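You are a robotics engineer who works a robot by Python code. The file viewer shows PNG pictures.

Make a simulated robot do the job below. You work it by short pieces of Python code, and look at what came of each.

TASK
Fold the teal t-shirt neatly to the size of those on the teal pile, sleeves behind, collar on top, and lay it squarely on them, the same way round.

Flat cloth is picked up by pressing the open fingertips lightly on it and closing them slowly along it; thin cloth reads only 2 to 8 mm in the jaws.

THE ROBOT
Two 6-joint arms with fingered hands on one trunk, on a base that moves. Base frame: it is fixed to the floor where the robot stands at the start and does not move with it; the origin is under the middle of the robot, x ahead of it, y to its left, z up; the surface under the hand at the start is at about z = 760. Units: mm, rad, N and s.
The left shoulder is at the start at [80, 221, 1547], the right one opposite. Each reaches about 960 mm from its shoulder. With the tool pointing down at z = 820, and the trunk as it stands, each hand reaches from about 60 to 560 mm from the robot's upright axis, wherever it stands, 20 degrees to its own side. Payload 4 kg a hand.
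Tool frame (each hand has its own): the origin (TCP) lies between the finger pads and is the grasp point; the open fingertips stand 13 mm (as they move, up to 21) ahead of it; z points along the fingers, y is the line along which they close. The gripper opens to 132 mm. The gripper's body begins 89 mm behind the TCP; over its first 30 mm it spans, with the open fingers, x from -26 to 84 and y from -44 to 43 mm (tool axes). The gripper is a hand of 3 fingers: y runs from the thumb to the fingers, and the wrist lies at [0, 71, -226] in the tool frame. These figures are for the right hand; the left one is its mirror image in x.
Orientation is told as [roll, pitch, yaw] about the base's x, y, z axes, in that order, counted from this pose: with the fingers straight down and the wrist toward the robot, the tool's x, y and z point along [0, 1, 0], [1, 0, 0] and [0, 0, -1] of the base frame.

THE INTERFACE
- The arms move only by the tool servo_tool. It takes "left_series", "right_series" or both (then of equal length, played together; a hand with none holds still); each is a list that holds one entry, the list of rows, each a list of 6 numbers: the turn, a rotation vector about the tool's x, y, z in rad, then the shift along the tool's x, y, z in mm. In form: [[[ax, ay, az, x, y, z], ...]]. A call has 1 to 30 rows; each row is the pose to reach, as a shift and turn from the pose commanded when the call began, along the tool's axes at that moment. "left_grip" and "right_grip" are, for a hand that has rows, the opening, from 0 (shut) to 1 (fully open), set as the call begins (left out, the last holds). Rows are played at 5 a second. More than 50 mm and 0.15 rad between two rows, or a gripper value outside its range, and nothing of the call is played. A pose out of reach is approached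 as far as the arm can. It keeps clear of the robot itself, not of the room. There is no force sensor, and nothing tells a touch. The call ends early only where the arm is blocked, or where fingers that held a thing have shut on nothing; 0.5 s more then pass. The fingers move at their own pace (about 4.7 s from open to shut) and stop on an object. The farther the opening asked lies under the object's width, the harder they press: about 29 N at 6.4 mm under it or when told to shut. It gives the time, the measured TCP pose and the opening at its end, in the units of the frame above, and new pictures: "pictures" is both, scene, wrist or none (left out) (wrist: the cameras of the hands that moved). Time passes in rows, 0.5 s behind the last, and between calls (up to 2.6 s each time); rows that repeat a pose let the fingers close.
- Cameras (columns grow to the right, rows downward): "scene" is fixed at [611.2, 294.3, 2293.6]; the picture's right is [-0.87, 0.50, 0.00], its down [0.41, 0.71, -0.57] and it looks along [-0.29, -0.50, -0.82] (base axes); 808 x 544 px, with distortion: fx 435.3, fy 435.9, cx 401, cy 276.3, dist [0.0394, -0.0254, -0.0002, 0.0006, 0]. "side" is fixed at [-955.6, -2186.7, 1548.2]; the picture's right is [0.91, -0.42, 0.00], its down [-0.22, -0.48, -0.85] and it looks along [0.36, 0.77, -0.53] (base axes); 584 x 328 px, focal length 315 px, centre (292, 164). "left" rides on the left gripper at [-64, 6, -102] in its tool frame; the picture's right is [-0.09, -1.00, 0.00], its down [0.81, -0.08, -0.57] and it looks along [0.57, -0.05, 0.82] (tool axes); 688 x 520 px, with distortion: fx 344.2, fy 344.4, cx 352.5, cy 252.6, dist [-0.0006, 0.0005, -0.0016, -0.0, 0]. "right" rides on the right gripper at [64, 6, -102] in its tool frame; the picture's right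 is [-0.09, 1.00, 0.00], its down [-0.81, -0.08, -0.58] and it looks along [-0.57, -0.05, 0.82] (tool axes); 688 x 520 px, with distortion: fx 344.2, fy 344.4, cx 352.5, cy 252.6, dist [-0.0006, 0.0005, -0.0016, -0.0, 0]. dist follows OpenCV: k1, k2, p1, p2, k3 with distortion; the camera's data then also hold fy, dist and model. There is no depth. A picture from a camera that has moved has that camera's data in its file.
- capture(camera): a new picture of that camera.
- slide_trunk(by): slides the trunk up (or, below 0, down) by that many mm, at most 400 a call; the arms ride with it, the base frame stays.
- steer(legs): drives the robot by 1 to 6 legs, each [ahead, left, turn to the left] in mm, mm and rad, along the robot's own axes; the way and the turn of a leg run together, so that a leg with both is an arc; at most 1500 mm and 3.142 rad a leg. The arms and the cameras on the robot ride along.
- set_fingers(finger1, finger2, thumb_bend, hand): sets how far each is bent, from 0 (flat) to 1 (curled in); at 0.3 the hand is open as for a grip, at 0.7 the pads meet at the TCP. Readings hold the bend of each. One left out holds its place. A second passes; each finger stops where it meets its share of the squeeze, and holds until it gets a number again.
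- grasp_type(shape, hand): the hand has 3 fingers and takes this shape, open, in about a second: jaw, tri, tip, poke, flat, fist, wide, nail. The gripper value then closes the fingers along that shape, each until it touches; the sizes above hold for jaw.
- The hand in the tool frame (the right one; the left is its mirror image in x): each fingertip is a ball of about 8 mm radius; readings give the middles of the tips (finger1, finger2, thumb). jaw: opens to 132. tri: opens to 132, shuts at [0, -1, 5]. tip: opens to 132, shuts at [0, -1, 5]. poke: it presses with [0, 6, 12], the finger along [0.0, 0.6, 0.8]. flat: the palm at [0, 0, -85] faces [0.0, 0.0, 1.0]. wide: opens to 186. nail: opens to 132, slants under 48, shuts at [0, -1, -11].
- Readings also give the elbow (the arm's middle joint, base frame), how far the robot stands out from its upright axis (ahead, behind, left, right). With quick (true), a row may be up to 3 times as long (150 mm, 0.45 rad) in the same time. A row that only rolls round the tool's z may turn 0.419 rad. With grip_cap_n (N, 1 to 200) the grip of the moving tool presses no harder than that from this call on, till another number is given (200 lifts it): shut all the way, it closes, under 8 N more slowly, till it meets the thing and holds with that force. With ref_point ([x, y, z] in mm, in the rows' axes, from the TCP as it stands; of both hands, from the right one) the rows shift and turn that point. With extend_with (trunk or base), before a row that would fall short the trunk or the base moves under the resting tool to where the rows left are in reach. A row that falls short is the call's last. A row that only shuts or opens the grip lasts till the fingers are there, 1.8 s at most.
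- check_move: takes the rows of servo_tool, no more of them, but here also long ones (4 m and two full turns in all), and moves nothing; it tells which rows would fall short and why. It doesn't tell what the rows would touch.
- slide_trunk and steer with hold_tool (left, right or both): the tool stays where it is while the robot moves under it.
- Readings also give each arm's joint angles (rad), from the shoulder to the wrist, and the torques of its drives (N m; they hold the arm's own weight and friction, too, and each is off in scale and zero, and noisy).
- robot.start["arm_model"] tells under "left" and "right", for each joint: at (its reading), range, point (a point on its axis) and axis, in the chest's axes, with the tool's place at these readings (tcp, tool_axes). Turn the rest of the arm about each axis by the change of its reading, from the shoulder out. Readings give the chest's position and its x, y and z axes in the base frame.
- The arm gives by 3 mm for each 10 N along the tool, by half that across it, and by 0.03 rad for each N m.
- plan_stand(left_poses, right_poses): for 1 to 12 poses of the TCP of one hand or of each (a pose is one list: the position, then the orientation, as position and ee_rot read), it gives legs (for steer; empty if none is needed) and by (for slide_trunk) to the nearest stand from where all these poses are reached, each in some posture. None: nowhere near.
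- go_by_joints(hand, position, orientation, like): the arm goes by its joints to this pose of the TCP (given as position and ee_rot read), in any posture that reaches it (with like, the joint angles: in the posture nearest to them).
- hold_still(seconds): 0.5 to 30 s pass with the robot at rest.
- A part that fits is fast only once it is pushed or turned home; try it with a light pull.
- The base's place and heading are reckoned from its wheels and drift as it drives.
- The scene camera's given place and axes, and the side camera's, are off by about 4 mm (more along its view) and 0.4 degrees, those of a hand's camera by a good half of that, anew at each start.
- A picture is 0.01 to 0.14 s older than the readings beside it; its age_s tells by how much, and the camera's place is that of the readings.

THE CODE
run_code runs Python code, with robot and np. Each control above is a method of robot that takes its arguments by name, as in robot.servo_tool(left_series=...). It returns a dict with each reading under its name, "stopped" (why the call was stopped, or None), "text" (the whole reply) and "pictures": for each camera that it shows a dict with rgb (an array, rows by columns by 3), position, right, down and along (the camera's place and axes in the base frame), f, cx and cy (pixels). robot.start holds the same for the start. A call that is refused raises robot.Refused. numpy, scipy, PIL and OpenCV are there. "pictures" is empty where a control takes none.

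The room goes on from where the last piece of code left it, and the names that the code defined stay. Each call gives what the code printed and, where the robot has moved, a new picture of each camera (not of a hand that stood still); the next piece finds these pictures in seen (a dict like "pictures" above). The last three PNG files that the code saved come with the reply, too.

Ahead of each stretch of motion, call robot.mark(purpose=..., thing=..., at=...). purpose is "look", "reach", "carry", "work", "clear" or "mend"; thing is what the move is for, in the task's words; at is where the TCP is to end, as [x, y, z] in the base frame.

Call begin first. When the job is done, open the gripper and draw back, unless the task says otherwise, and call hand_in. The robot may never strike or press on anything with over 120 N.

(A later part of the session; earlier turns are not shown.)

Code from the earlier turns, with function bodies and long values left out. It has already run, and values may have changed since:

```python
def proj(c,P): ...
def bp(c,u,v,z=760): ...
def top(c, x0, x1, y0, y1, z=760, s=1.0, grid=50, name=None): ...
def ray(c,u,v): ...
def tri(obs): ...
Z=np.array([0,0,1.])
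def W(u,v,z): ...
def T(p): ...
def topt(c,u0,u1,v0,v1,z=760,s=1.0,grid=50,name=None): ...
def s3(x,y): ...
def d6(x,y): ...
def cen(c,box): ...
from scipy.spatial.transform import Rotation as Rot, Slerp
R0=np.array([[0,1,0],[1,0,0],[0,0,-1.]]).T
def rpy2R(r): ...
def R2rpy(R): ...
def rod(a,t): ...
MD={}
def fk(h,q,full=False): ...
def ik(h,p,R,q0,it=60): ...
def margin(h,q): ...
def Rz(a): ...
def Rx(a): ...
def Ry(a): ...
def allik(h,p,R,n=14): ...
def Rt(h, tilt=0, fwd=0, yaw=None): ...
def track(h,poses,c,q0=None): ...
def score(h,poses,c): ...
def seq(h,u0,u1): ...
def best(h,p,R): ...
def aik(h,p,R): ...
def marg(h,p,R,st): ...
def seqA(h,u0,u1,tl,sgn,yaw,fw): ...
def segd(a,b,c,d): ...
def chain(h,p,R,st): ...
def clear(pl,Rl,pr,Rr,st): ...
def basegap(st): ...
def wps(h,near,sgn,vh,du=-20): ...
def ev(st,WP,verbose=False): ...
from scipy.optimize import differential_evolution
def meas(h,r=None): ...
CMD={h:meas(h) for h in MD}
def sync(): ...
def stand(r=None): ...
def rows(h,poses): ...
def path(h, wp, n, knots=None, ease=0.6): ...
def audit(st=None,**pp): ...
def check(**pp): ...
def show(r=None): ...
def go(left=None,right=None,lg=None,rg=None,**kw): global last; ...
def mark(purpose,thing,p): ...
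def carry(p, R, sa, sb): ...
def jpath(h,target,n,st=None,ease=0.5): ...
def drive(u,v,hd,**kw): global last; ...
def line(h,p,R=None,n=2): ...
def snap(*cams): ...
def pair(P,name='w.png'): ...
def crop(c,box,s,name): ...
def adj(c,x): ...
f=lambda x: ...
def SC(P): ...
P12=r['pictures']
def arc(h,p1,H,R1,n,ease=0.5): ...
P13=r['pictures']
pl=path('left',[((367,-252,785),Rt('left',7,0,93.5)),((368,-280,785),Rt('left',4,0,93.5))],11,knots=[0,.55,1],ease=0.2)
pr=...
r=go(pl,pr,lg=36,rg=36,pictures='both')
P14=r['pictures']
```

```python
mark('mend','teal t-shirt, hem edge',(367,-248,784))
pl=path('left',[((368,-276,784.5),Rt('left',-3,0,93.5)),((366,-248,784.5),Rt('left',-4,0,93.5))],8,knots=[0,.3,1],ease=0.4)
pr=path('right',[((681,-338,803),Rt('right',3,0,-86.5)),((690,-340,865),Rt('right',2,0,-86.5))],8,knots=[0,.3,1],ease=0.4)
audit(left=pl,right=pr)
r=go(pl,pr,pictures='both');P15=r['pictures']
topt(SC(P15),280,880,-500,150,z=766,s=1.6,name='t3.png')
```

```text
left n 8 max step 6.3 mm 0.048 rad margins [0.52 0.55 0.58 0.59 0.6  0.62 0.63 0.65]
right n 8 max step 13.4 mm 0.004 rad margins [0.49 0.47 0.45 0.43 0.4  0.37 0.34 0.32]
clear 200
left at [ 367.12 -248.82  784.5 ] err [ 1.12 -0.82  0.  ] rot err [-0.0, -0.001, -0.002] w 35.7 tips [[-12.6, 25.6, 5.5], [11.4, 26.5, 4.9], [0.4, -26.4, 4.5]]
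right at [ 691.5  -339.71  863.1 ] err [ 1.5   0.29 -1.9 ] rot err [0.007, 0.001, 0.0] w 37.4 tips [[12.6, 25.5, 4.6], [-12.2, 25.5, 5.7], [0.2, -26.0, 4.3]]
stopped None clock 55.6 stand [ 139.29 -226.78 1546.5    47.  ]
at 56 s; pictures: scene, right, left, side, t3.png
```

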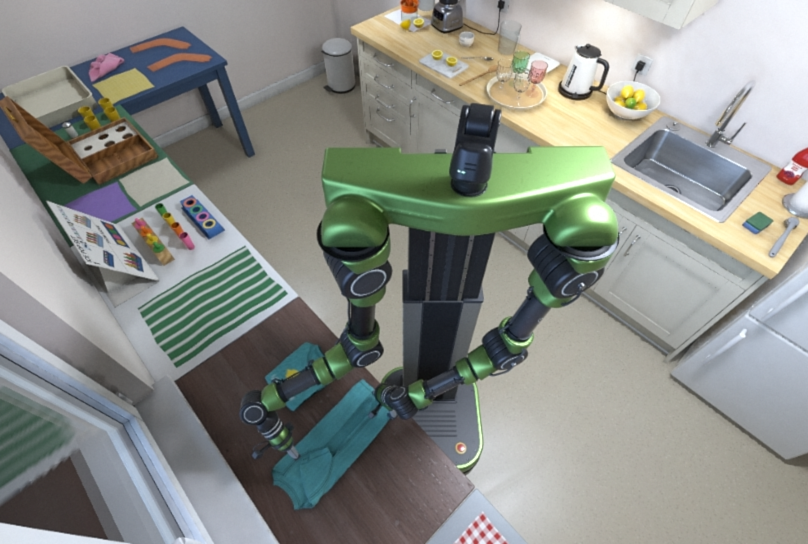

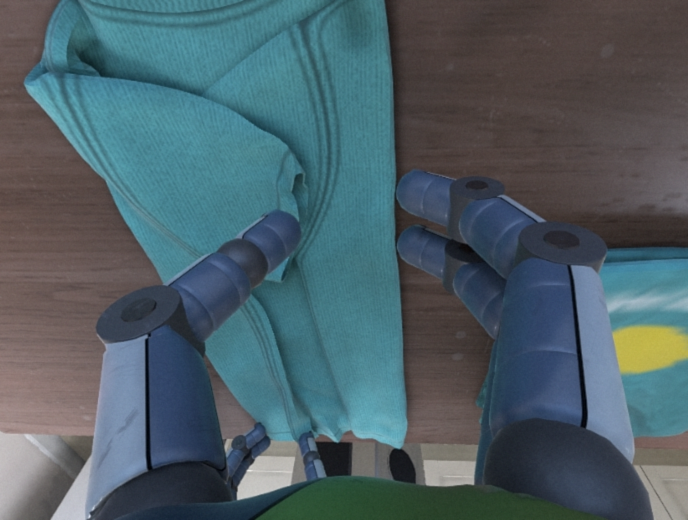

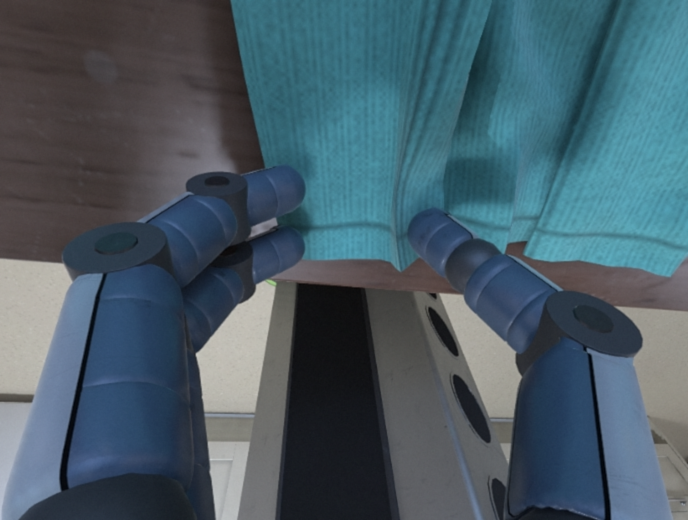

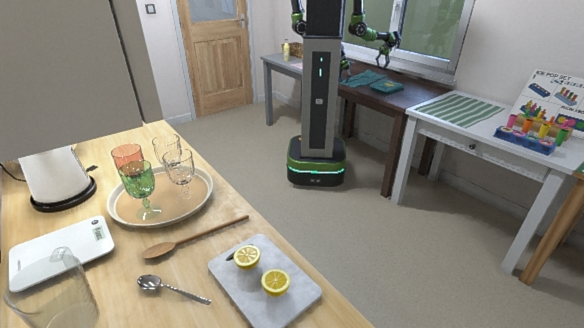

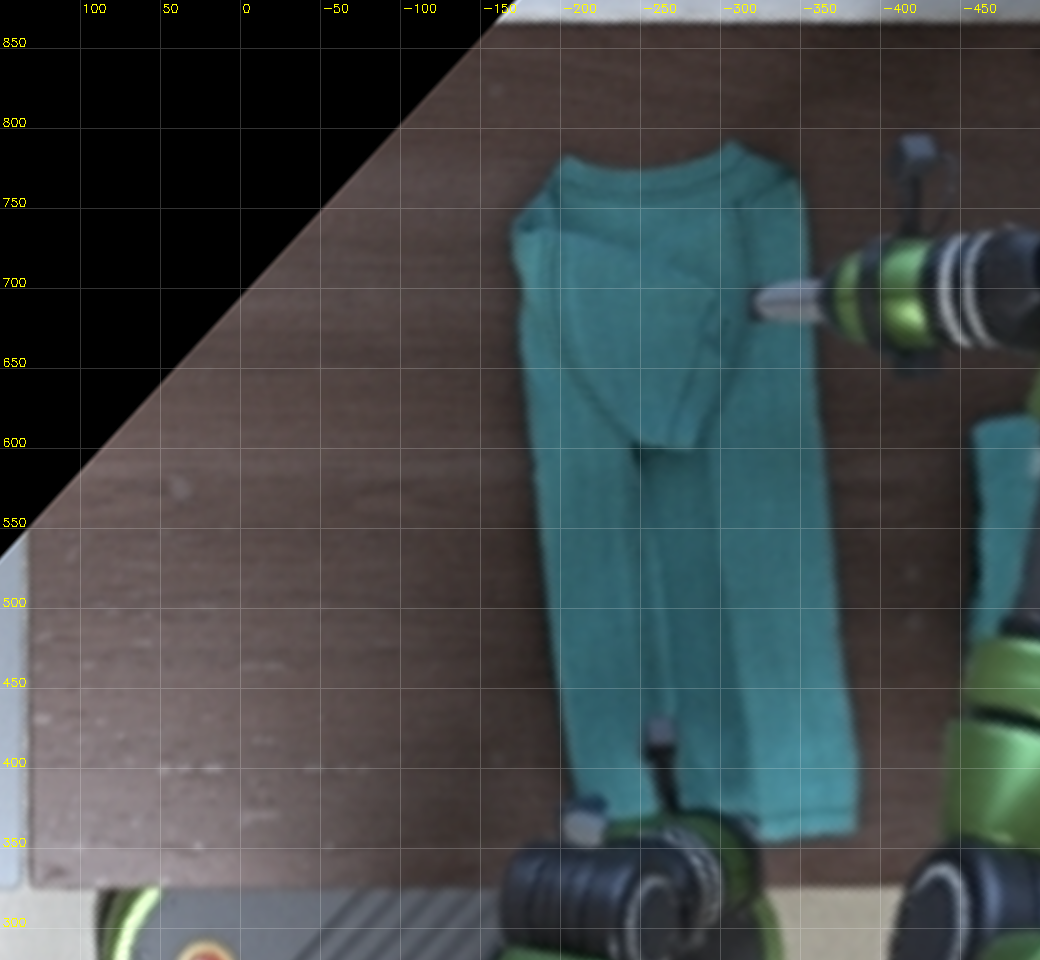

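```python
SK=5.0
def side(h,c,half,skew=SK):
    s=1 if h=='left' else -1
    return np.array(c,float)+s*half*np.array([-np.sin(np.radians(skew)),np.cos(np.radians(skew)),0])
def Rs(h,yaw,fwd=0,splay=0,skew=SK):
    s=1 if h=='left' else -1   # splay: fingers point inward
    return Rz(skew)@Ry(-fwd)@Rx(-s*splay)@Rz(yaw)@R0
def plan3(dl,which):
    o=[((352,-298,775),SK,[0],[0]),((560,-280,925),SK,[0,15,25],[0,15]),((768,-262,778),SK,[0],[0])]
    if which>0:o+=[((720,-300,1020),SK,[15,30],[0,15])]
    if which>1:o+=[((640,-535,1030),0,[20,40],[0,15]),((425,-535,820),0,[35,50],[0,15])]
    return {h:[(side(h,c,66,sk),[((f,s),Rs(h,dl,f,s,sk)) for f in fs for s in ss]) for c,sk,fs,ss in o] for h in MD}
def ev3(st,WP,verbose=False):
    m=(basegap(st)-30)/50+0.15
    if verbose:print('   basegap',round(basegap(st)))
    for k in range(len(WP['left'])):
        ch={}
        for h in WP:
            p,l=WP[h][k]
            b=max([(marg(h,p,R,st),tf,R) for tf,R in l],key=lambda r:r[0]);ch[h]=(p,b[2])
            if verbose:print('  ',h,p,round(b[0],2),b[1])
            m=min(m,b[0])
    return m
for dl in (20,-20):
  for which in (1,2):
    WP=plan3(dl,which)
    r=differential_evolution(lambda x:-ev3(x,WP),[(150,360),(-500,-200),(1450,1585),(-45,45)],maxiter=25,popsize=8,seed=1,polish=False)
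    print(dl,which,r.x,round(-r.fun,2))
    if which==2: ev3(r.x,WP,True)
```

```text
20 1 [ 358.34 -237.68 1573.42    2.33] 0.1
20 2 [ 357.59 -238.3  1557.95   -4.85] 0.03
   basegap 28
   left [ 346.25 -232.25  775.  ] 0.15 (0, 0)
   right [ 357.75 -363.75  775.  ] 0.27 (0, 0)
   left [ 554.25 -214.25  925.  ] 0.52 (25, 0)
   right [ 565.75 -345.75  925.  ] 0.36 (25, 15)
   left [ 762.25 -196.25  778.  ] 0.41 (0, 0)
   right [ 773.75 -327.75  778.  ] 0.03 (0, 0)
   left [ 714.25 -234.25 1020.  ] 0.33 (30, 15)
   right [ 725.75 -365.75 1020.  ] 0.03 (30, 15)
   left [ 640. -469. 1030.] 0.58 (40, 15)
   right [ 640. -601. 1030.] 0.25 (40, 15)
   left [ 425. -469.  820.] 0.14 (35, 0)
   right [ 425. -601.  820.] 0.03 (35, 15)
-20 1 [ 359.93 -256.78 1571.43   -1.05] 0.09
-20 2 [ 359.89 -238.12 1568.55   -3.68] 0.08
   basegap 28
   left [ 346.25 -232.25  775.  ] 0.21 (0, 0)
   right [ 357.75 -363.75  775.  ] 0.3 (0, 0)
   left [ 554.25 -214.25  925.  ] 0.46 (25, 15)
   right [ 565.75 -345.75  925.  ] 0.51 (25, 0)
   left [ 762.25 -196.25  778.  ] 0.19 (0, 0)
   right [ 773.75 -327.75  778.  ] 0.09 (0, 0)
   left [ 714.25 -234.25 1020.  ] 0.09 (30, 15)
   right [ 725.75 -365.75 1020.  ] 0.09 (30, 0)
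   left [ 640. -469. 1030.] 0.2 (40, 15)
   right [ 640. -601. 1030.] 0.09 (40, 0)
   left [ 425. -469.  820.] 0.13 (35, 0)
   right [ 425. -601.  820.] 0.08 (35, 15)
at 56 s; pictures: none, as the robot has not moved
```

```python
def both(h,p,R,st):
    cu,cv,cz,hd=st;B=Rz(hd);q,d=aik(h,B.T@(np.array(p,float)-[cu,cv,cz]),B.T@R)
    return '%3.0f/%5.2f'%(d,margin(h,q).min()) if q is not None else '%3.0f/  -  '%d
for cz in (1500,1546,1580):
  for cu in (230,280,320):
    st=(cu,-310,cz,3)
    print(st,'gap',round(basegap(st)))
    print('   far ',[(y,[both(h,side(h,(768,-262,777),66),Rs(h,yy),st) for h,yy in zip(MD,y)]) for y in ((20,20),(-20,-20),(35,-35),(50,-50))])
    print('   near',[(y,[both(h,side(h,(352,-298,775),66),Rs(h,yy),st) for h,yy in zip(MD,y)]) for y in ((20,20),(-20,-20),(35,-35),(50,-50))])
```

```text
(230, -310, 1500, 3) gap 98
   far  [((20, 20), ['734/  -  ', '756/  -  ']), ((-20, -20), ['743/  -  ', '746/  -  ']), ((35, -35), ['725/  -  ', '737/  -  ']), ((50, -50), ['714/ 0.45', '726/  -  '])]
   near [((20, 20), ['526/ 0.49', '546/ 0.16']), ((-20, -20), ['540/ 0.19', '532/ 0.46']), ((35, -35), ['521/ 0.61', '526/ 0.61']), ((50, -50), ['516/ 0.57', '521/ 0.61'])]
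(280, -310, 1500, 3) gap 97
   far  [((20, 20), ['698/ 0.26', '723/  -  ']), ((-20, -20), ['708/ 0.21', '712/ 0.34']), ((35, -35), ['690/ 0.32', '703/ 0.38']), ((50, -50), ['679/ 0.41', '692/ 0.46'])]
   near [((20, 20), ['517/ 0.58', '539/ 0.27']), ((-20, -20), ['531/ 0.31', '524/ 0.63']), ((35, -35), ['513/ 0.54', '519/ 0.59']), ((50, -50), ['509/ 0.50', '514/ 0.55'])]
(320, -310, 1500, 3) gap 71
   far  [((20, 20), ['671/ 0.19', '697/ 0.15']), ((-20, -20), ['681/ 0.10', '686/ 0.24']), ((35, -35), ['663/ 0.27', '677/ 0.32']), ((50, -50), ['653/ 0.37', '666/ 0.42'])]
   near [((20, 20), ['514/ 0.47', '536/ 0.37']), ((-20, -20), ['527/ 0.43', '521/ 0.48']), ((35, -35), ['510/ 0.41', '516/ 0.44']), ((50, -50), ['508/ 0.28', '512/ 0.36'])]
(230, -310, 1546, 3) gap 98
   far  [((20, 20), ['765/  -  ', '787/  -  ']), ((-20, -20), ['775/  -  ', '778/  -  ']), ((35, -35), ['757/  -  ', '769/  -  ']), ((50, -50), ['747/  -  ', '758/  -  '])]
   near [((20, 20), ['570/ 0.59', '588/ 0.28']), ((-20, -20), ['583/ 0.31', '575/ 0.56']), ((35, -35), ['565/ 0.68', '570/ 0.70']), ((50, -50), ['561/ 0.63', '565/ 0.67'])]
(280, -310, 1546, 3) gap 97
   far  [((20, 20), ['732/  -  ', '755/  -  ']), ((-20, -20), ['741/  -  ', '745/  -  ']), ((35, -35), ['724/  -  ', '736/  -  ']), ((50, -50), ['714/ 0.46', '726/  -  '])]
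   near [((20, 20), ['562/ 0.65', '582/ 0.38']), ((-20, -20), ['574/ 0.42', '568/ 0.70']), ((35, -35), ['558/ 0.61', '563/ 0.66']), ((50, -50), ['555/ 0.57', '559/ 0.62'])]
(320, -310, 1546, 3) gap 71
   far  [((20, 20), ['706/ 0.39', '731/  -  ']), ((-20, -20), ['716/ 0.36', '720/ 0.29']), ((35, -35), ['698/ 0.45', '711/ 0.50']), ((50, -50), ['689/ 0.53', '701/ 0.59'])]
   near [((20, 20), ['559/ 0.47', '579/ 0.43']), ((-20, -20), ['571/ 0.43', '565/ 0.48']), ((35, -35), ['555/ 0.41', '561/ 0.44']), ((50, -50), ['553/ 0.28', '557/ 0.36'])]
(230, -310, 1580, 3) gap 98
   far  [((20, 20), ['790/  -  ', '811/  -  ']), ((-20, -20), ['799/  -  ', '802/  -  ']), ((35, -35), ['782/  -  ', '793/  -  ']), ((50, -50), ['772/  -  ', '783/  -  '])]
   near [((20, 20), ['603/ 0.67', '620/ 0.38']), ((-20, -20), ['615/ 0.40', '608/ 0.64']), ((35, -35), ['598/ 0.73', '602/ 0.77']), ((50, -50), ['594/ 0.69', '598/ 0.73'])]
(280, -310, 1580, 3) gap 97
   far  [((20, 20), ['757/  -  ', '780/  -  ']), ((-20, -20), ['766/  -  ', '770/  -  ']), ((35, -35), ['749/  -  ', '762/  -  ']), ((50, -50), ['740/  -  ', '752/  -  '])]
   near [((20, 20), ['595/ 0.71', '614/ 0.47']), ((-20, -20), ['607/ 0.51', '601/ 0.74']), ((35, -35), ['591/ 0.67', '596/ 0.72']), ((50, -50), ['588/ 0.63', '592/ 0.68'])]
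(320, -310, 1580, 3) gap 71
   far  [((20, 20), ['732/  -  ', '757/  -  ']), ((-20, -20), ['742/  -  ', '746/  -  ']), ((35, -35), ['725/  -  ', '738/  -  ']), ((50, -50), ['716/ 0.42', '728/  -  '])]
   near [((20, 20), ['592/ 0.47', '611/ 0.43']), ((-20, -20), ['603/ 0.43', '598/ 0.48']), ((35, -35), ['589/ 0.41', '594/ 0.44']), ((50, -50), ['586/ 0.28', '591/ 0.36'])]
at 56 s; pictures: none, as the robot has not moved
```

```python
st=stand();ST2=(300,-320,1495,0)
def tst(half,yl,yr,sp=0,fwd=0):
    pp={}
    for h,y in (('left',yl),('right',yr)):
        a=carry(side(h,(620,-320,850),140,0),Rs(h,y,fwd,sp,0),(300,-320,st[2],0),st)
        b=carry(side(h,(620,-320,850),half,0),Rs(h,y,fwd,sp,0),(300,-320,st[2],0),st)
        pp[h]=[(CMD[h][0]+[0,0,40],CMD[h][1]),a,b]
    r=robot.check_move(**{h+'_series':[rows(h,ps)] for h,ps in pp.items()})
    print(half,yl,yr,sp,'|',' / '.join(l for l in r['text'].split('\n') if 'fingertips' not in l))
for a in [(66,0,0),(66,-20,-20),(66,-30,-30),(66,35,-35),(66,50,-50),(66,0,0,20),(40,0,0)]:
    tst(*a)
```

```text
66 0 0 0 | left hand would fall short: row 2, 3 (row 2: joint 5 at its end (1 is at the shoulder); short by 45.0 mm and 0.105 rad; no clear posture reaches the last pose from here; it does with the base 100.0 mm ahead and 0.0 to the left; it does with the tool turned by [0.262, 0.07, 0.0] rad about the base axes; with extend_with the robot looks for a place from which the rows are in reach) / right hand would fall short: row 2, 3 (row 2: joint 5 at its end (1 is at the shoulder); short by 215.0 mm and 1.449 rad; no clear posture reaches the last pose from here; it does with the base -100.0 mm ahead and 0.0 to the left; it does with the tool turned by [0.14, 0.227, 0.0] rad about the base axes; with extend_with the robot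 looks for a place from which the rows are in reach)
66 -20 -20 0 | left hand would fall short: row 2, 3 (row 2: joint 5 at its end (1 is at the shoulder); short by 87.0 mm and 0.262 rad; no clear posture reaches the last pose from here; it does with the base 0.0 mm ahead and 100.0 to the left; it does with the tool turned by [0.262, -0.017, 0.0] rad about the base axes; with extend_with the robot looks for a place from which the rows are in reach)
66 -30 -30 0 | left hand would fall short: row 2, 3 (row 2: joint 5 at its end (1 is at the shoulder); short by 104.0 mm and 0.384 rad; no clear posture reaches the last pose from here; it does with the base 200.0 mm ahead and 0.0 to the left; it does with the tool turned by [0.244, -0.07, 0.0] rad about the base axes; with extend_with the robot looks for a place from which the rows are in reach)
66 35 -35 0 | every row is in reach
66 50 -50 0 | every row is in reach
66 0 0 20 | left hand would fall short: row 2, 3 (row 2: joint 5 at its end (1 is at the shoulder); short by 32.0 mm and 0.07 rad; another posture of the arm reaches the last pose; with extend_with the robot looks for a place from which the rows are in reach) / right hand would fall short: row 2, 3 (row 2: joint 5 at its end (1 is at the shoulder); short by 244.0 mm and 1.658 rad; another posture of the arm reaches the last pose; with extend_with the robot looks for a place from which the rows are in reach)
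40 0 0 0 | left hand would fall short: row 2, 3 (row 2: joint 5 at its end (1 is at the shoulder); short by 45.0 mm and 0.105 rad; another posture of the arm reaches the last pose; with extend_with the robot looks for a place from which the rows are in reach) / right hand would fall short: row 2, 3 (row 2: joint 5 at its end (1 is at the shoulder); short by 215.0 mm and 1.449 rad; another posture of the arm reaches the last pose; with extend_with the robot looks for a place from which the rows are in reach)
at 56 s; pictures: scene, side
```

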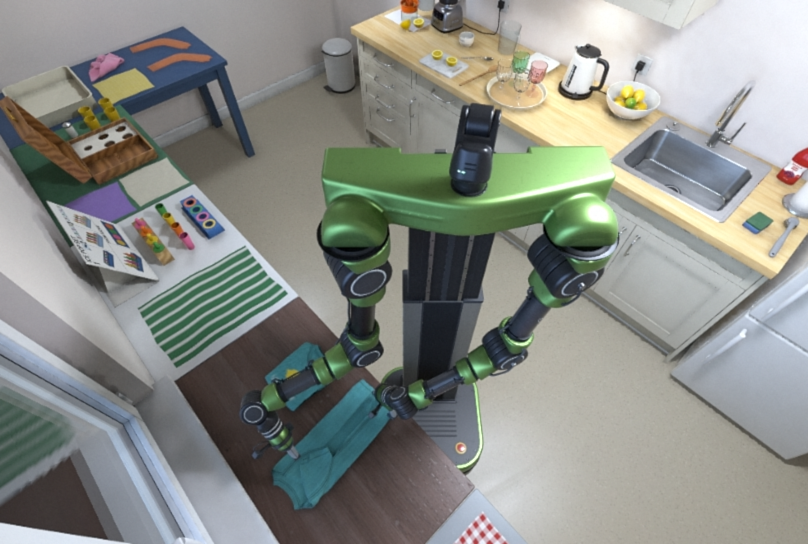

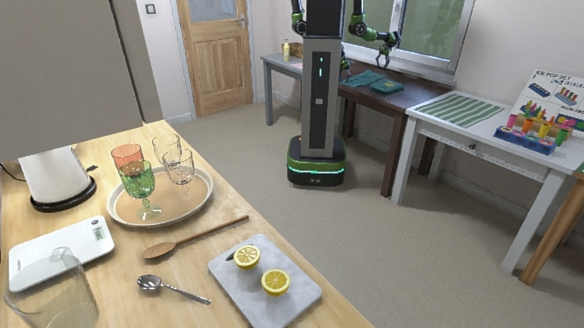

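```python
for a in [(20,0,0),(66,0,0),(66,-20,-20),(66,35,-35),(85,0,0),(100,0,0)]:
    tst(*a,0,30)
```

```text
20 0 0 0 | right hand would fall short: row 2, 3 (row 2: the arm would meet the robot's body; short by 141.0 mm and 0.977 rad; the last pose is in reach with the trunk moved by -50.0 mm; with extend_with the robot looks for a place from which the rows are in reach)
66 0 0 0 | right hand would fall short: row 2, 3 (row 2: the arm would meet the robot's body; short by 141.0 mm and 0.977 rad; the last pose is in reach with the trunk moved by -150.0 mm; with extend_with the robot looks for a place from which the rows are in reach)
66 -20 -20 0 | right hand would fall short: row 2, 3 (row 2: the arm would meet the robot's body; short by 142.0 mm and 0.82 rad; the last pose is in reach with the trunk moved by -150.0 mm; with extend_with the robot looks for a place from which the rows are in reach)
66 35 -35 0 | right hand would fall short: row 2, 3 (row 2: the arm would meet the robot's body; short by 145.0 mm and 0.75 rad; the last pose is in reach with the trunk moved by -100.0 mm; with extend_with the robot looks for a place from which the rows are in reach)
85 0 0 0 | right hand would fall short: row 2, 3 (row 2: the arm would meet the robot's body; short by 141.0 mm and 0.977 rad; the last pose is in reach with the trunk moved by -150.0 mm; with extend_with the robot looks for a place from which the rows are in reach)
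100 0 0 0 | right hand would fall short: row 2, 3 (row 2: the arm would meet the robot's body; short by 141.0 mm and 0.977 rad; the last pose is in reach with the trunk moved by -150.0 mm; with extend_with the robot looks for a place from which the rows are in reach)
at 56 s; pictures: scene, side
```

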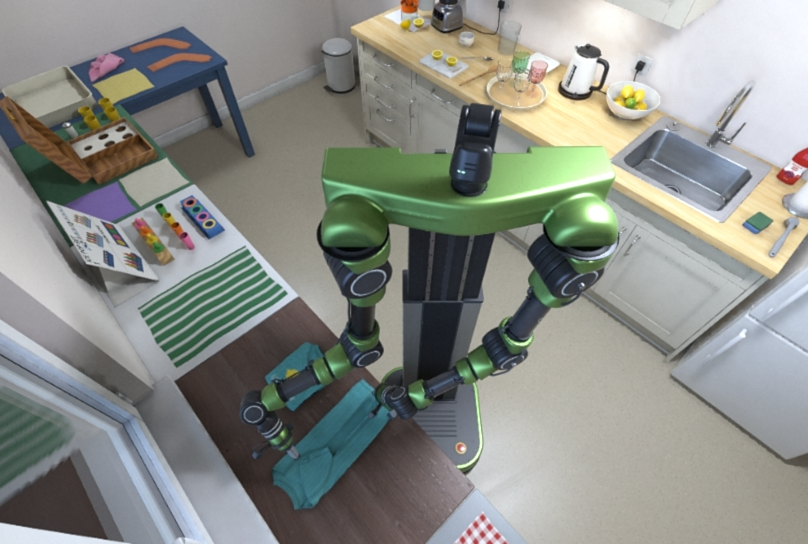

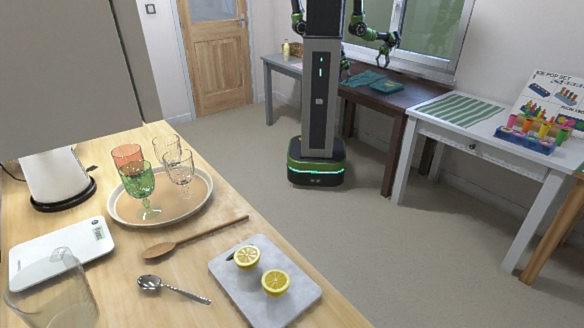

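```python
def Rx_t(a): return rod(np.array([1.,0,0]),np.radians(a))
def Rh(h,yaw,fwd=0,splay=0,skew=SK,lean=0):
    # lean: about the tool's own x; >0 lifts the two-finger side
    s=1 if h=='left' else -1
    return Rz(skew)@Ry(-fwd)@Rx(-s*splay)@Rz(yaw)@Ry(-lean)@R0
from scipy.spatial import cKDTree
def boxpts(x,y,z,d=6):
    g=np.meshgrid(*[np.linspace(a,b,max(2,int((b-a)/d)+1)) for a,b in (x,y,z)]);return np.stack([a.ravel() for a in g],1)
HP=np.vstack([boxpts((-28,28),(-46,46),(-140,-89)),boxpts((55,84),(-7,19),(-119,-89)),boxpts((28,55),(0,12),(-119,-100)),boxpts((-23,23),(0,58),(-89,-15)),boxpts((-12,12),(-58,0),(-89,-15)),boxpts((-21,21),(-35,35),(-15,13))])
def hgap(a,b):
    A=(HP*[-1,1,1])@a[1].T+a[0];B=HP@b[1].T+b[0]
    return cKDTree(A).query(B)[0].min()
ST2=(315,-305,1546.5,0)
G3={'left':np.array([357,-238,776.]),'right':np.array([370,-362,776.])}
R3={h:Rh(h,-20,0,5,SK,5) for h in MD}
print('hand gap',hgap((G3['left'],R3['left']),(G3['right'],R3['right'])),'arm clear',clear(G3['left'],R3['left'],G3['right'],R3['right'],ST2),[both(h,G3[h],R3[h],ST2) for h in MD])
st=stand()
HOV={h:(G3[h]+[8,12*(1 if h=='left' else -1),84],Rh(h,-20,8,6,SK,5)) for h in MD}
print([both(h,*HOV[h],ST2) for h in MD])
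tgt={h:carry(*HOV[h],ST2,st) for h in MD};print(tgt['left'][0],tgt['right'][0])
keep=dict(CMD)
up=path('left',[(CMD['left'][0]+[0,2,45],CMD['left'][1])],3,ease=0.2)
CMD['left']=up[-1];pl=up+jpath('left',tgt['left'],21,ease=0.3);CMD.update(keep)
pr=jpath('right',tgt['right'],24,ease=0.7)
print(np.hstack([np.array([p for p,R in pl]),np.array([p for p,R in pr])])[::2])
audit(left=pl,right=pr);print([round(hgap(a,b)) for a,b in zip(pl,pr)]);check(left=pl,right=pr)
```

```text
hand gap 19.75920075463922 arm clear 127.66233169368624 ['559/ 0.39', '559/ 0.53']
['470/ 0.22', '468/ 0.36']
[ 115.62 -136.33  860.  ] [ 232.72 -227.77  860.  ]
[[ 366.   -247.37  798.75  687.48 -326.4   863.66]
 [ 366.   -246.    829.5   676.07 -285.33  859.7 ]
 [ 342.9  -244.1   825.94  650.91 -231.06  854.64]
 [ 316.43 -240.33  822.97  607.02 -173.75  849.42]
 [ 287.56 -234.16  821.18  544.44 -125.95  845.02]
 [ 257.59 -225.34  821.1   470.01  -98.4   842.29]
 [ 227.96 -213.94  823.07  395.34  -95.43  841.71]
 [ 200.03 -200.43  827.13  331.67 -113.4   843.32]
 [ 174.92 -185.57  833.05  285.34 -143.33  846.69]
 [ 153.32 -170.33  840.31  256.49 -175.49  851.02]
 [ 135.51 -155.65  848.26  241.17 -202.81  855.36]
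 [ 121.4  -142.32  856.22  234.3  -221.78  858.82]]
left n 24 max step 16.5 mm 0.063 rad margins [0.65 0.65 0.65 0.64 0.62 0.6  0.58 0.56 0.54 0.52 0.49 0.47 0.45 0.42 0.4  0.37 0.35 0.33 0.31 0.28 0.27 0.25 0.23 0.22]
right n 24 max step 40.1 mm 0.122 rad margins [0.33 0.34 0.35 0.37 0.4  0.42 0.45 0.48 0.51 0.55 0.58 0.62 0.65 0.69 0.68 0.65 0.62 0.59 0.56 0.54 0.52 0.45 0.4  0.36]
clear 103
[213, 202, 190, 189, 184, 181, 179, 176, 173, 167, 146, 123, 97, 71, 44, 22, 1, 1, 1, 1, 2, 14, 31, 32]
every row is in reach
left fingertips at the last pose, as now bent (base frame): [[171.0, -99.0, 862.0], [154.0, -82.0, 861.0], [125.0, -126.0, 849.0]]
right fingertips at the last pose, as now bent (base frame): [[287.0, -146.0, 860.0], [304.0, -163.0, 857.0], [258.0, -190.0, 850.0]]
at 56 s; pictures: scene, side
```

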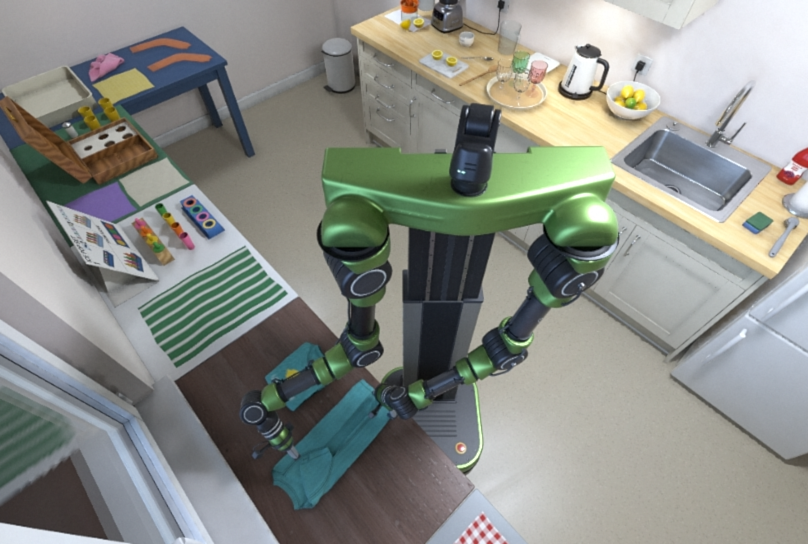

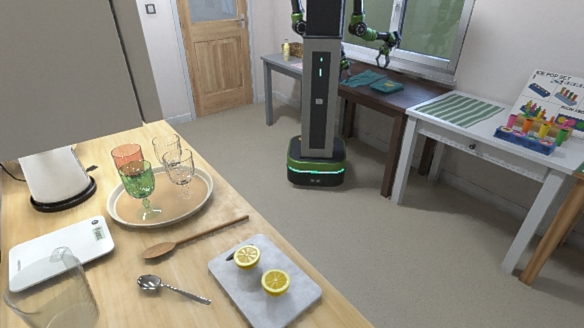

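```python
HOV={h:(G3[h]+[8,42*(1 if h=='left' else -1),84],Rh(h,-20,8,6,SK,5)) for h in MD}
print([both(h,*HOV[h],ST2) for h in MD])
tgt={h:carry(*HOV[h],ST2,st) for h in MD}
keep=dict(CMD)
up=path('left',[(CMD['left'][0]+[0,2,45],CMD['left'][1])],3,ease=0.2)
CMD['left']=up[-1];pl=up+jpath('left',tgt['left'],15,ease=0.4);CMD.update(keep)
pl=pl+[pl[-1]]*4
pr=jpath('right',tgt['right'],22,ease=0.6)
print(np.hstack([np.array([p for p,R in pl]),np.array([p for p,R in pr])])[::2])
audit(left=pl,right=pr);print([round(hgap(a,b)) for a,b in zip(pl,pr)],[round(clear(*a,*b,st)) for a,b in zip(pl,pr)]);check(left=pl,right=pr)
```

```text
['463/ 0.19', '462/ 0.38']
[[ 366.   -247.37  798.75  685.78 -321.33  862.83]
 [ 366.   -246.    829.5   668.27 -271.25  857.13]
 [ 332.1  -242.38  823.37  632.95 -211.86  850.51]
 [ 288.86 -233.79  818.39  576.48 -156.36  844.26]
 [ 240.97 -218.59  817.08  503.15 -118.77  839.64]
 [ 194.27 -197.04  821.01  424.74 -107.72  837.6 ]
 [ 153.87 -171.64  830.02  355.43 -122.21  838.5 ]
 [ 122.71 -146.26  842.15  304.81 -152.98  842.01]
 [ 101.2  -124.55  854.55  274.59 -188.18  847.26]
 [  93.68 -115.87  860.    260.28 -218.86  853.03]
 [  93.68 -115.87  860.    255.36 -240.81  858.07]]
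left n 22 max step 25.9 mm 0.092 rad margins [0.65 0.65 0.65 0.63 0.61 0.58 0.55 0.51 0.48 0.44 0.4  0.37 0.33 0.3  0.26 0.24 0.21 0.19 0.19 0.19 0.19 0.19]
right n 22 max step 41.4 mm 0.127 rad margins [0.33 0.35 0.37 0.39 0.42 0.45 0.48 0.52 0.56 0.59 0.63 0.67 0.67 0.63 0.59 0.55 0.52 0.49 0.46 0.44 0.42 0.38]
clear 180
[210, 195, 180, 179, 178, 180, 182, 182, 177, 163, 140, 115, 90, 75, 67, 66, 66, 73, 78, 73, 68, 67] [225, 212, 199, 197, 197, 198, 202, 207, 215, 223, 226, 210, 196, 186, 182, 180, 186, 195, 198, 202, 207, 211]
every row is in reach
left fingertips at the last pose, as now bent (base frame): [[145.0, -84.0, 862.0], [128.0, -66.0, 861.0], [100.0, -111.0, 849.0]]
right fingertips at the last pose, as now bent (base frame): [[313.0, -161.0, 860.0], [330.0, -178.0, 857.0], [284.0, -206.0, 850.0]]
at 56 s; pictures: scene, side
```

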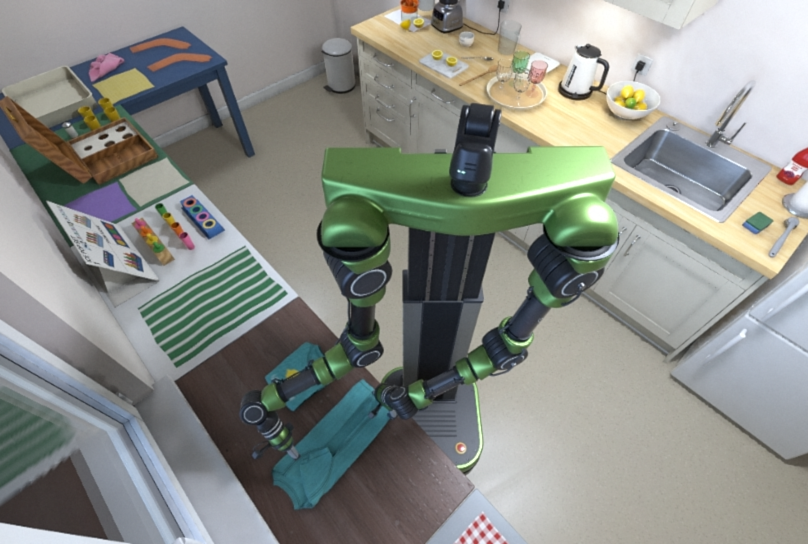

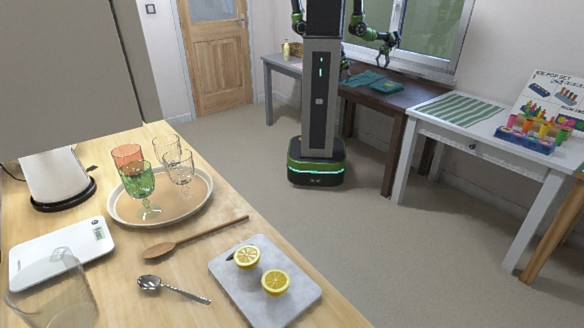

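```python
mark('reach','teal t-shirt, hem',(357,-238,776))
r=go(pl,pr,pictures='scene');P16=r['pictures']
topt(SC(P16),280,880,-700,0,z=766,s=1.8,name='t1.png')
```

```text
left at [  93.94 -116.49  859.6 ] err [ 0.26 -0.62 -0.4 ] rot err [-0.005, 0.0, 0.004] w 35.7 tips [[-12.6, 25.6, 5.5], [11.4, 26.5, 4.9], [0.4, -26.4, 4.5]]
right at [ 255.47 -247.81  859.2 ] err [ 0.82  0.42 -0.8 ] rot err [-0.0, -0.001, -0.002] w 37.4 tips [[12.6, 25.5, 4.6], [-12.2, 25.5, 5.7], [0.2, -26.0, 4.3]]
stopped None clock 60.5 stand [ 137.81 -226.05 1546.5    47.  ]
at 60 s; pictures: scene, right, left, side, t1.png
```

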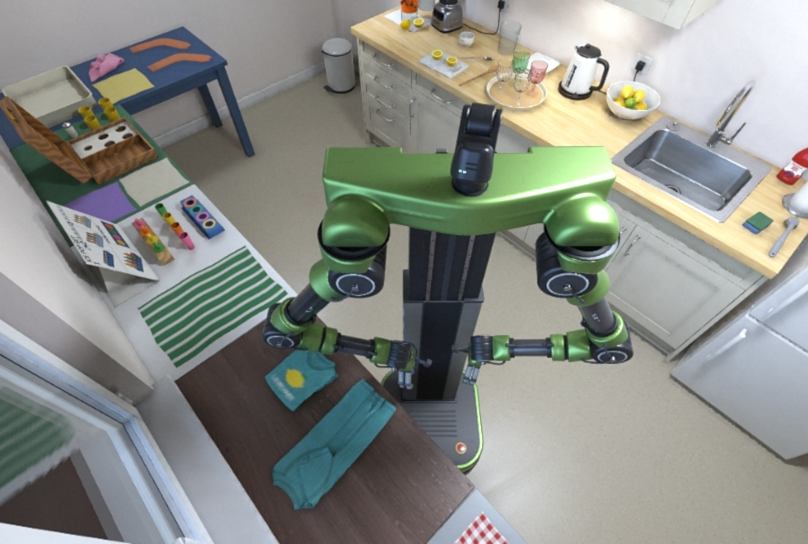

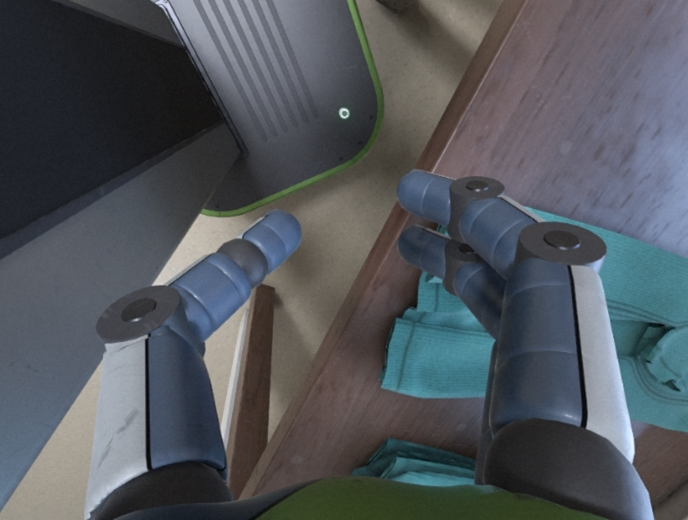

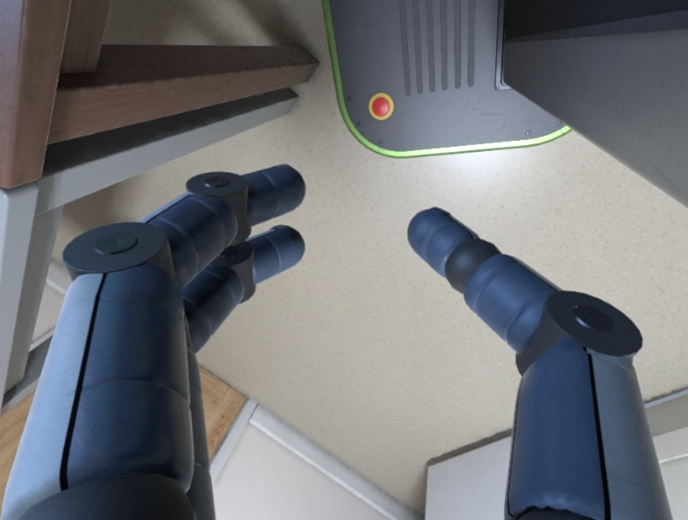

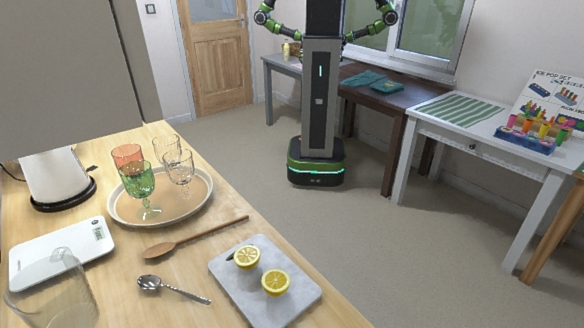

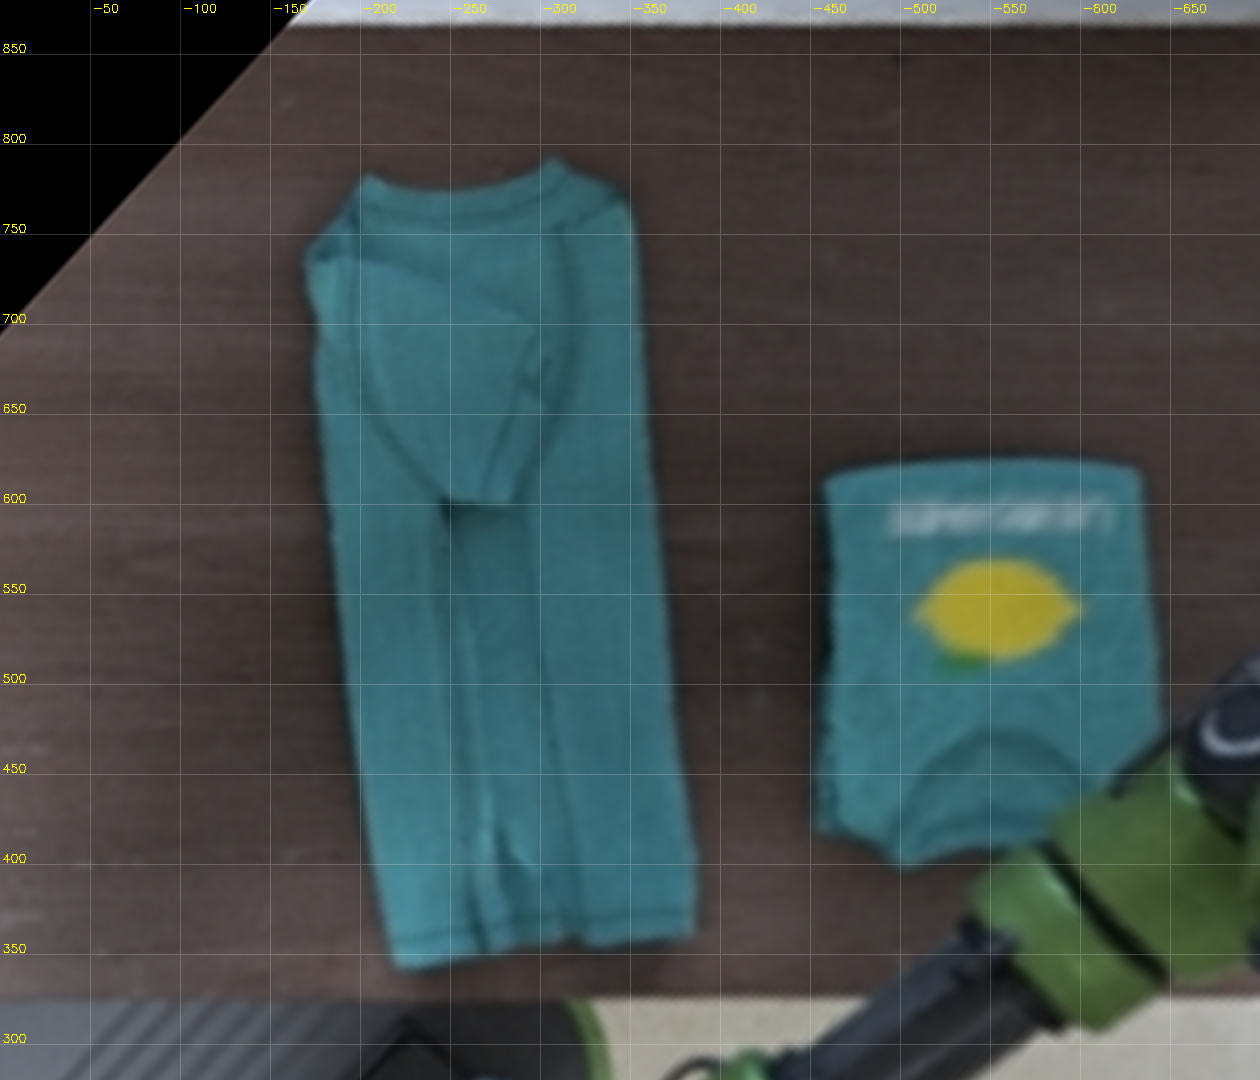

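```python
r=drive(315,-305,0)
P17=snap('left','right','scene')
topt(P17['left'],300,620,-400,-50,z=766,s=3,name='t1.png',grid=25)
topt(P17['right'],300,680,-700,-300,z=766,s=3,name='t2.png',grid=25)
```

```text
leg [ 138.   -147.59] -0.8183245020046974
left at [ 362.8  -195.88  859.5 ] err [0. 0. 0.] rot err [0.0, 0.0, 0.0] w 35.7 tips [[-12.6, 25.6, 5.5], [11.4, 26.5, 4.9], [0.4, -26.4, 4.5]]
right at [ 378.42 -403.99  859.1 ] err [0. 0. 0.] rot err [0.0, 0.0, 0.0] w 37.4 tips [[12.6, 25.5, 4.6], [-12.2, 25.5, 5.7], [0.2, -26.0, 4.3]]
stopped None clock 63.2 stand [ 312.88 -302.29 1546.6     0.45]
[371.7, -229.4, 0.224]
at 63 s; pictures: scene, right, left, side, t1.png, t2.png
```

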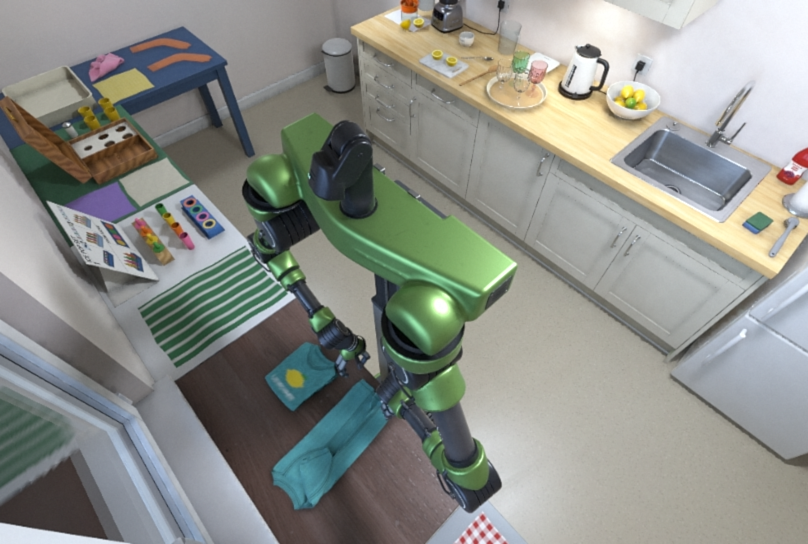

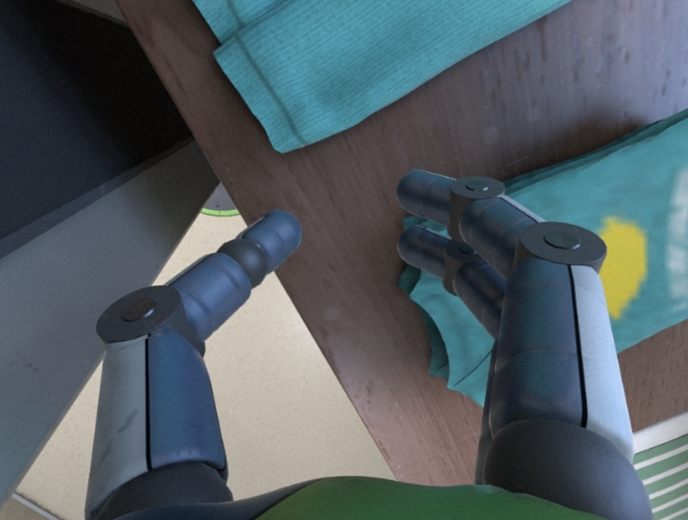

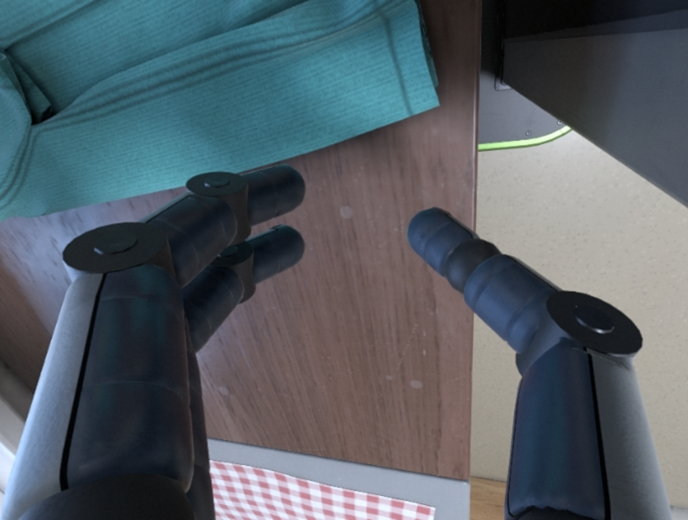

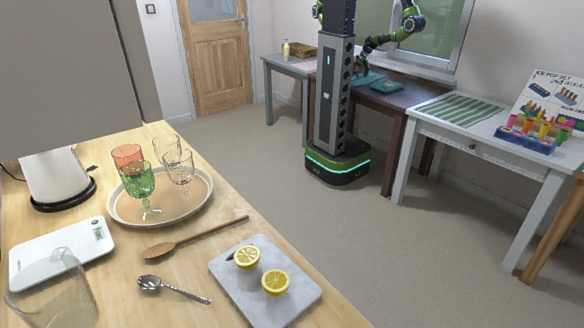

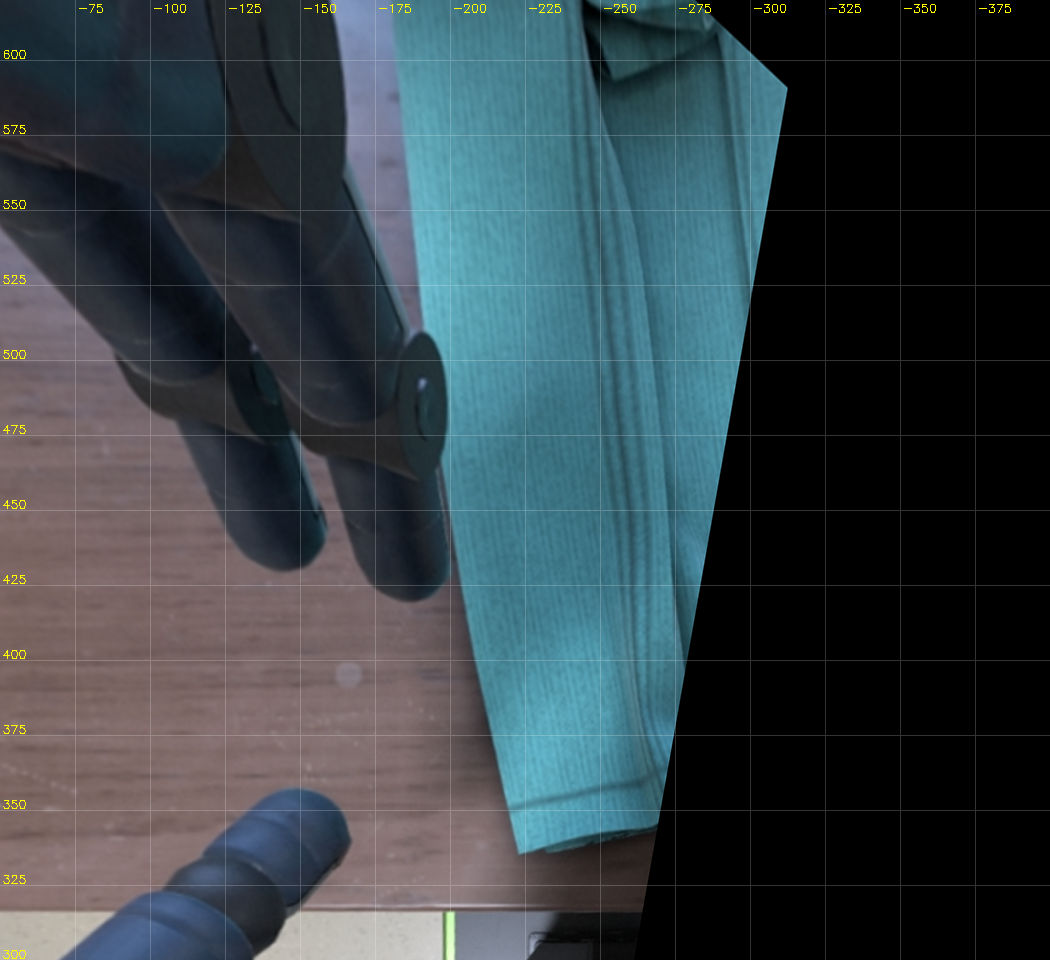

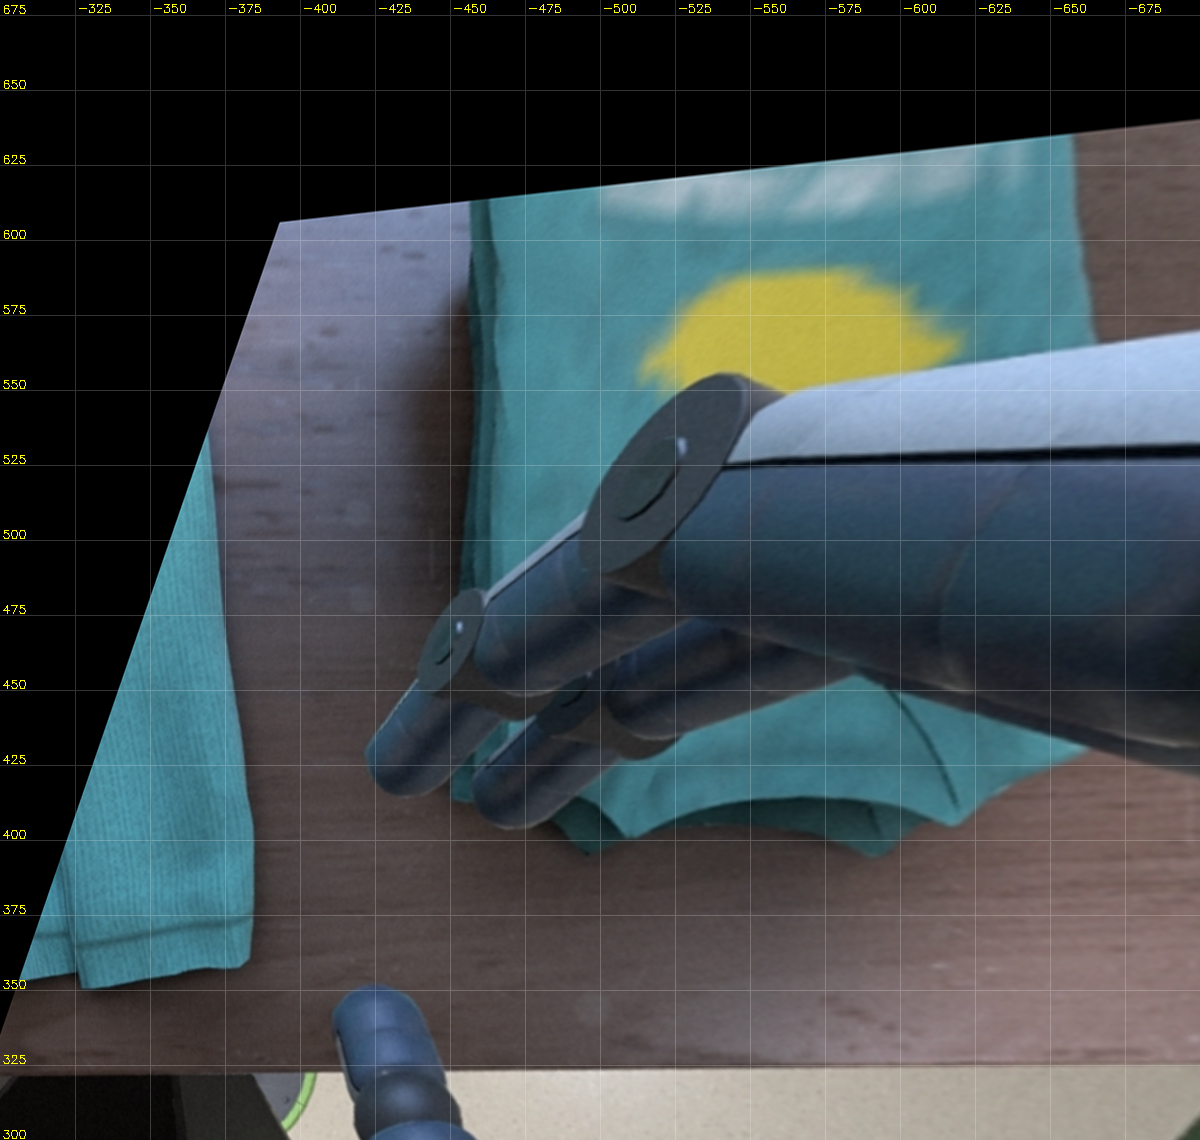

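```python
G3={'left':np.array([353,-237.5,774.5]),'right':np.array([370,-361.5,774.5])}
pp={h:path(h,[(G3[h]+[1,5*(1 if h=='left' else -1),32],R3[h]),(G3[h]+[0,0,8],R3[h])],8,knots=[0,.65,1],ease=0.8) for h in MD}
audit(**pp);print([round(hgap(a,b)) for a,b in zip(pp['left'],pp['right'])]);check(**pp)
r=go(pp['left'],pp['right'],pictures='both');P18=r['pictures']
topt(P18['left'],300,450,-320,-150,z=764,s=4,name='t1.png',grid=25)
topt(P18['right'],300,450,-450,-280,z=764,s=4,name='t2.png',grid=25)
```

```text
left n 8 max step 16.8 mm 0.038 rad margins [0.23 0.26 0.3  0.35 0.39 0.38 0.38 0.38]
right n 8 max step 16.8 mm 0.039 rad margins [0.41 0.44 0.48 0.52 0.56 0.55 0.54 0.54]
clear 128
[60, 47, 37, 33, 27, 21, 19, 19]
every row is in reach
left fingertips at the last pose, as now bent (base frame): [[423.0, -171.0, 781.0], [424.0, -148.0, 779.0], [371.0, -157.0, 775.0]]
right fingertips at the last pose, as now bent (base frame): [[466.0, -264.0, 780.0], [465.0, -288.0, 778.0], [413.0, -274.0, 777.0]]
left at [ 354.   -239.51  782.1 ] err [ 1.   -2.01 -0.4 ] rot err [0.0, -0.0, 0.004] w 35.7 tips [[-12.6, 25.6, 5.5], [11.4, 26.5, 4.9], [0.4, -26.4, 4.5]]
right at [ 370.49 -362.45  782.8 ] err [ 0.49 -0.95  0.3 ] rot err [0.005, -0.0, 0.001] w 37.4 tips [[12.6, 25.5, 4.6], [-12.2, 25.5, 5.7], [0.2, -26.0, 4.3]]
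stopped None clock 66.1 stand [ 313.78 -303.82 1546.6     0.45]
at 66 s; pictures: scene, right, left, side, t1.png, t2.png
```

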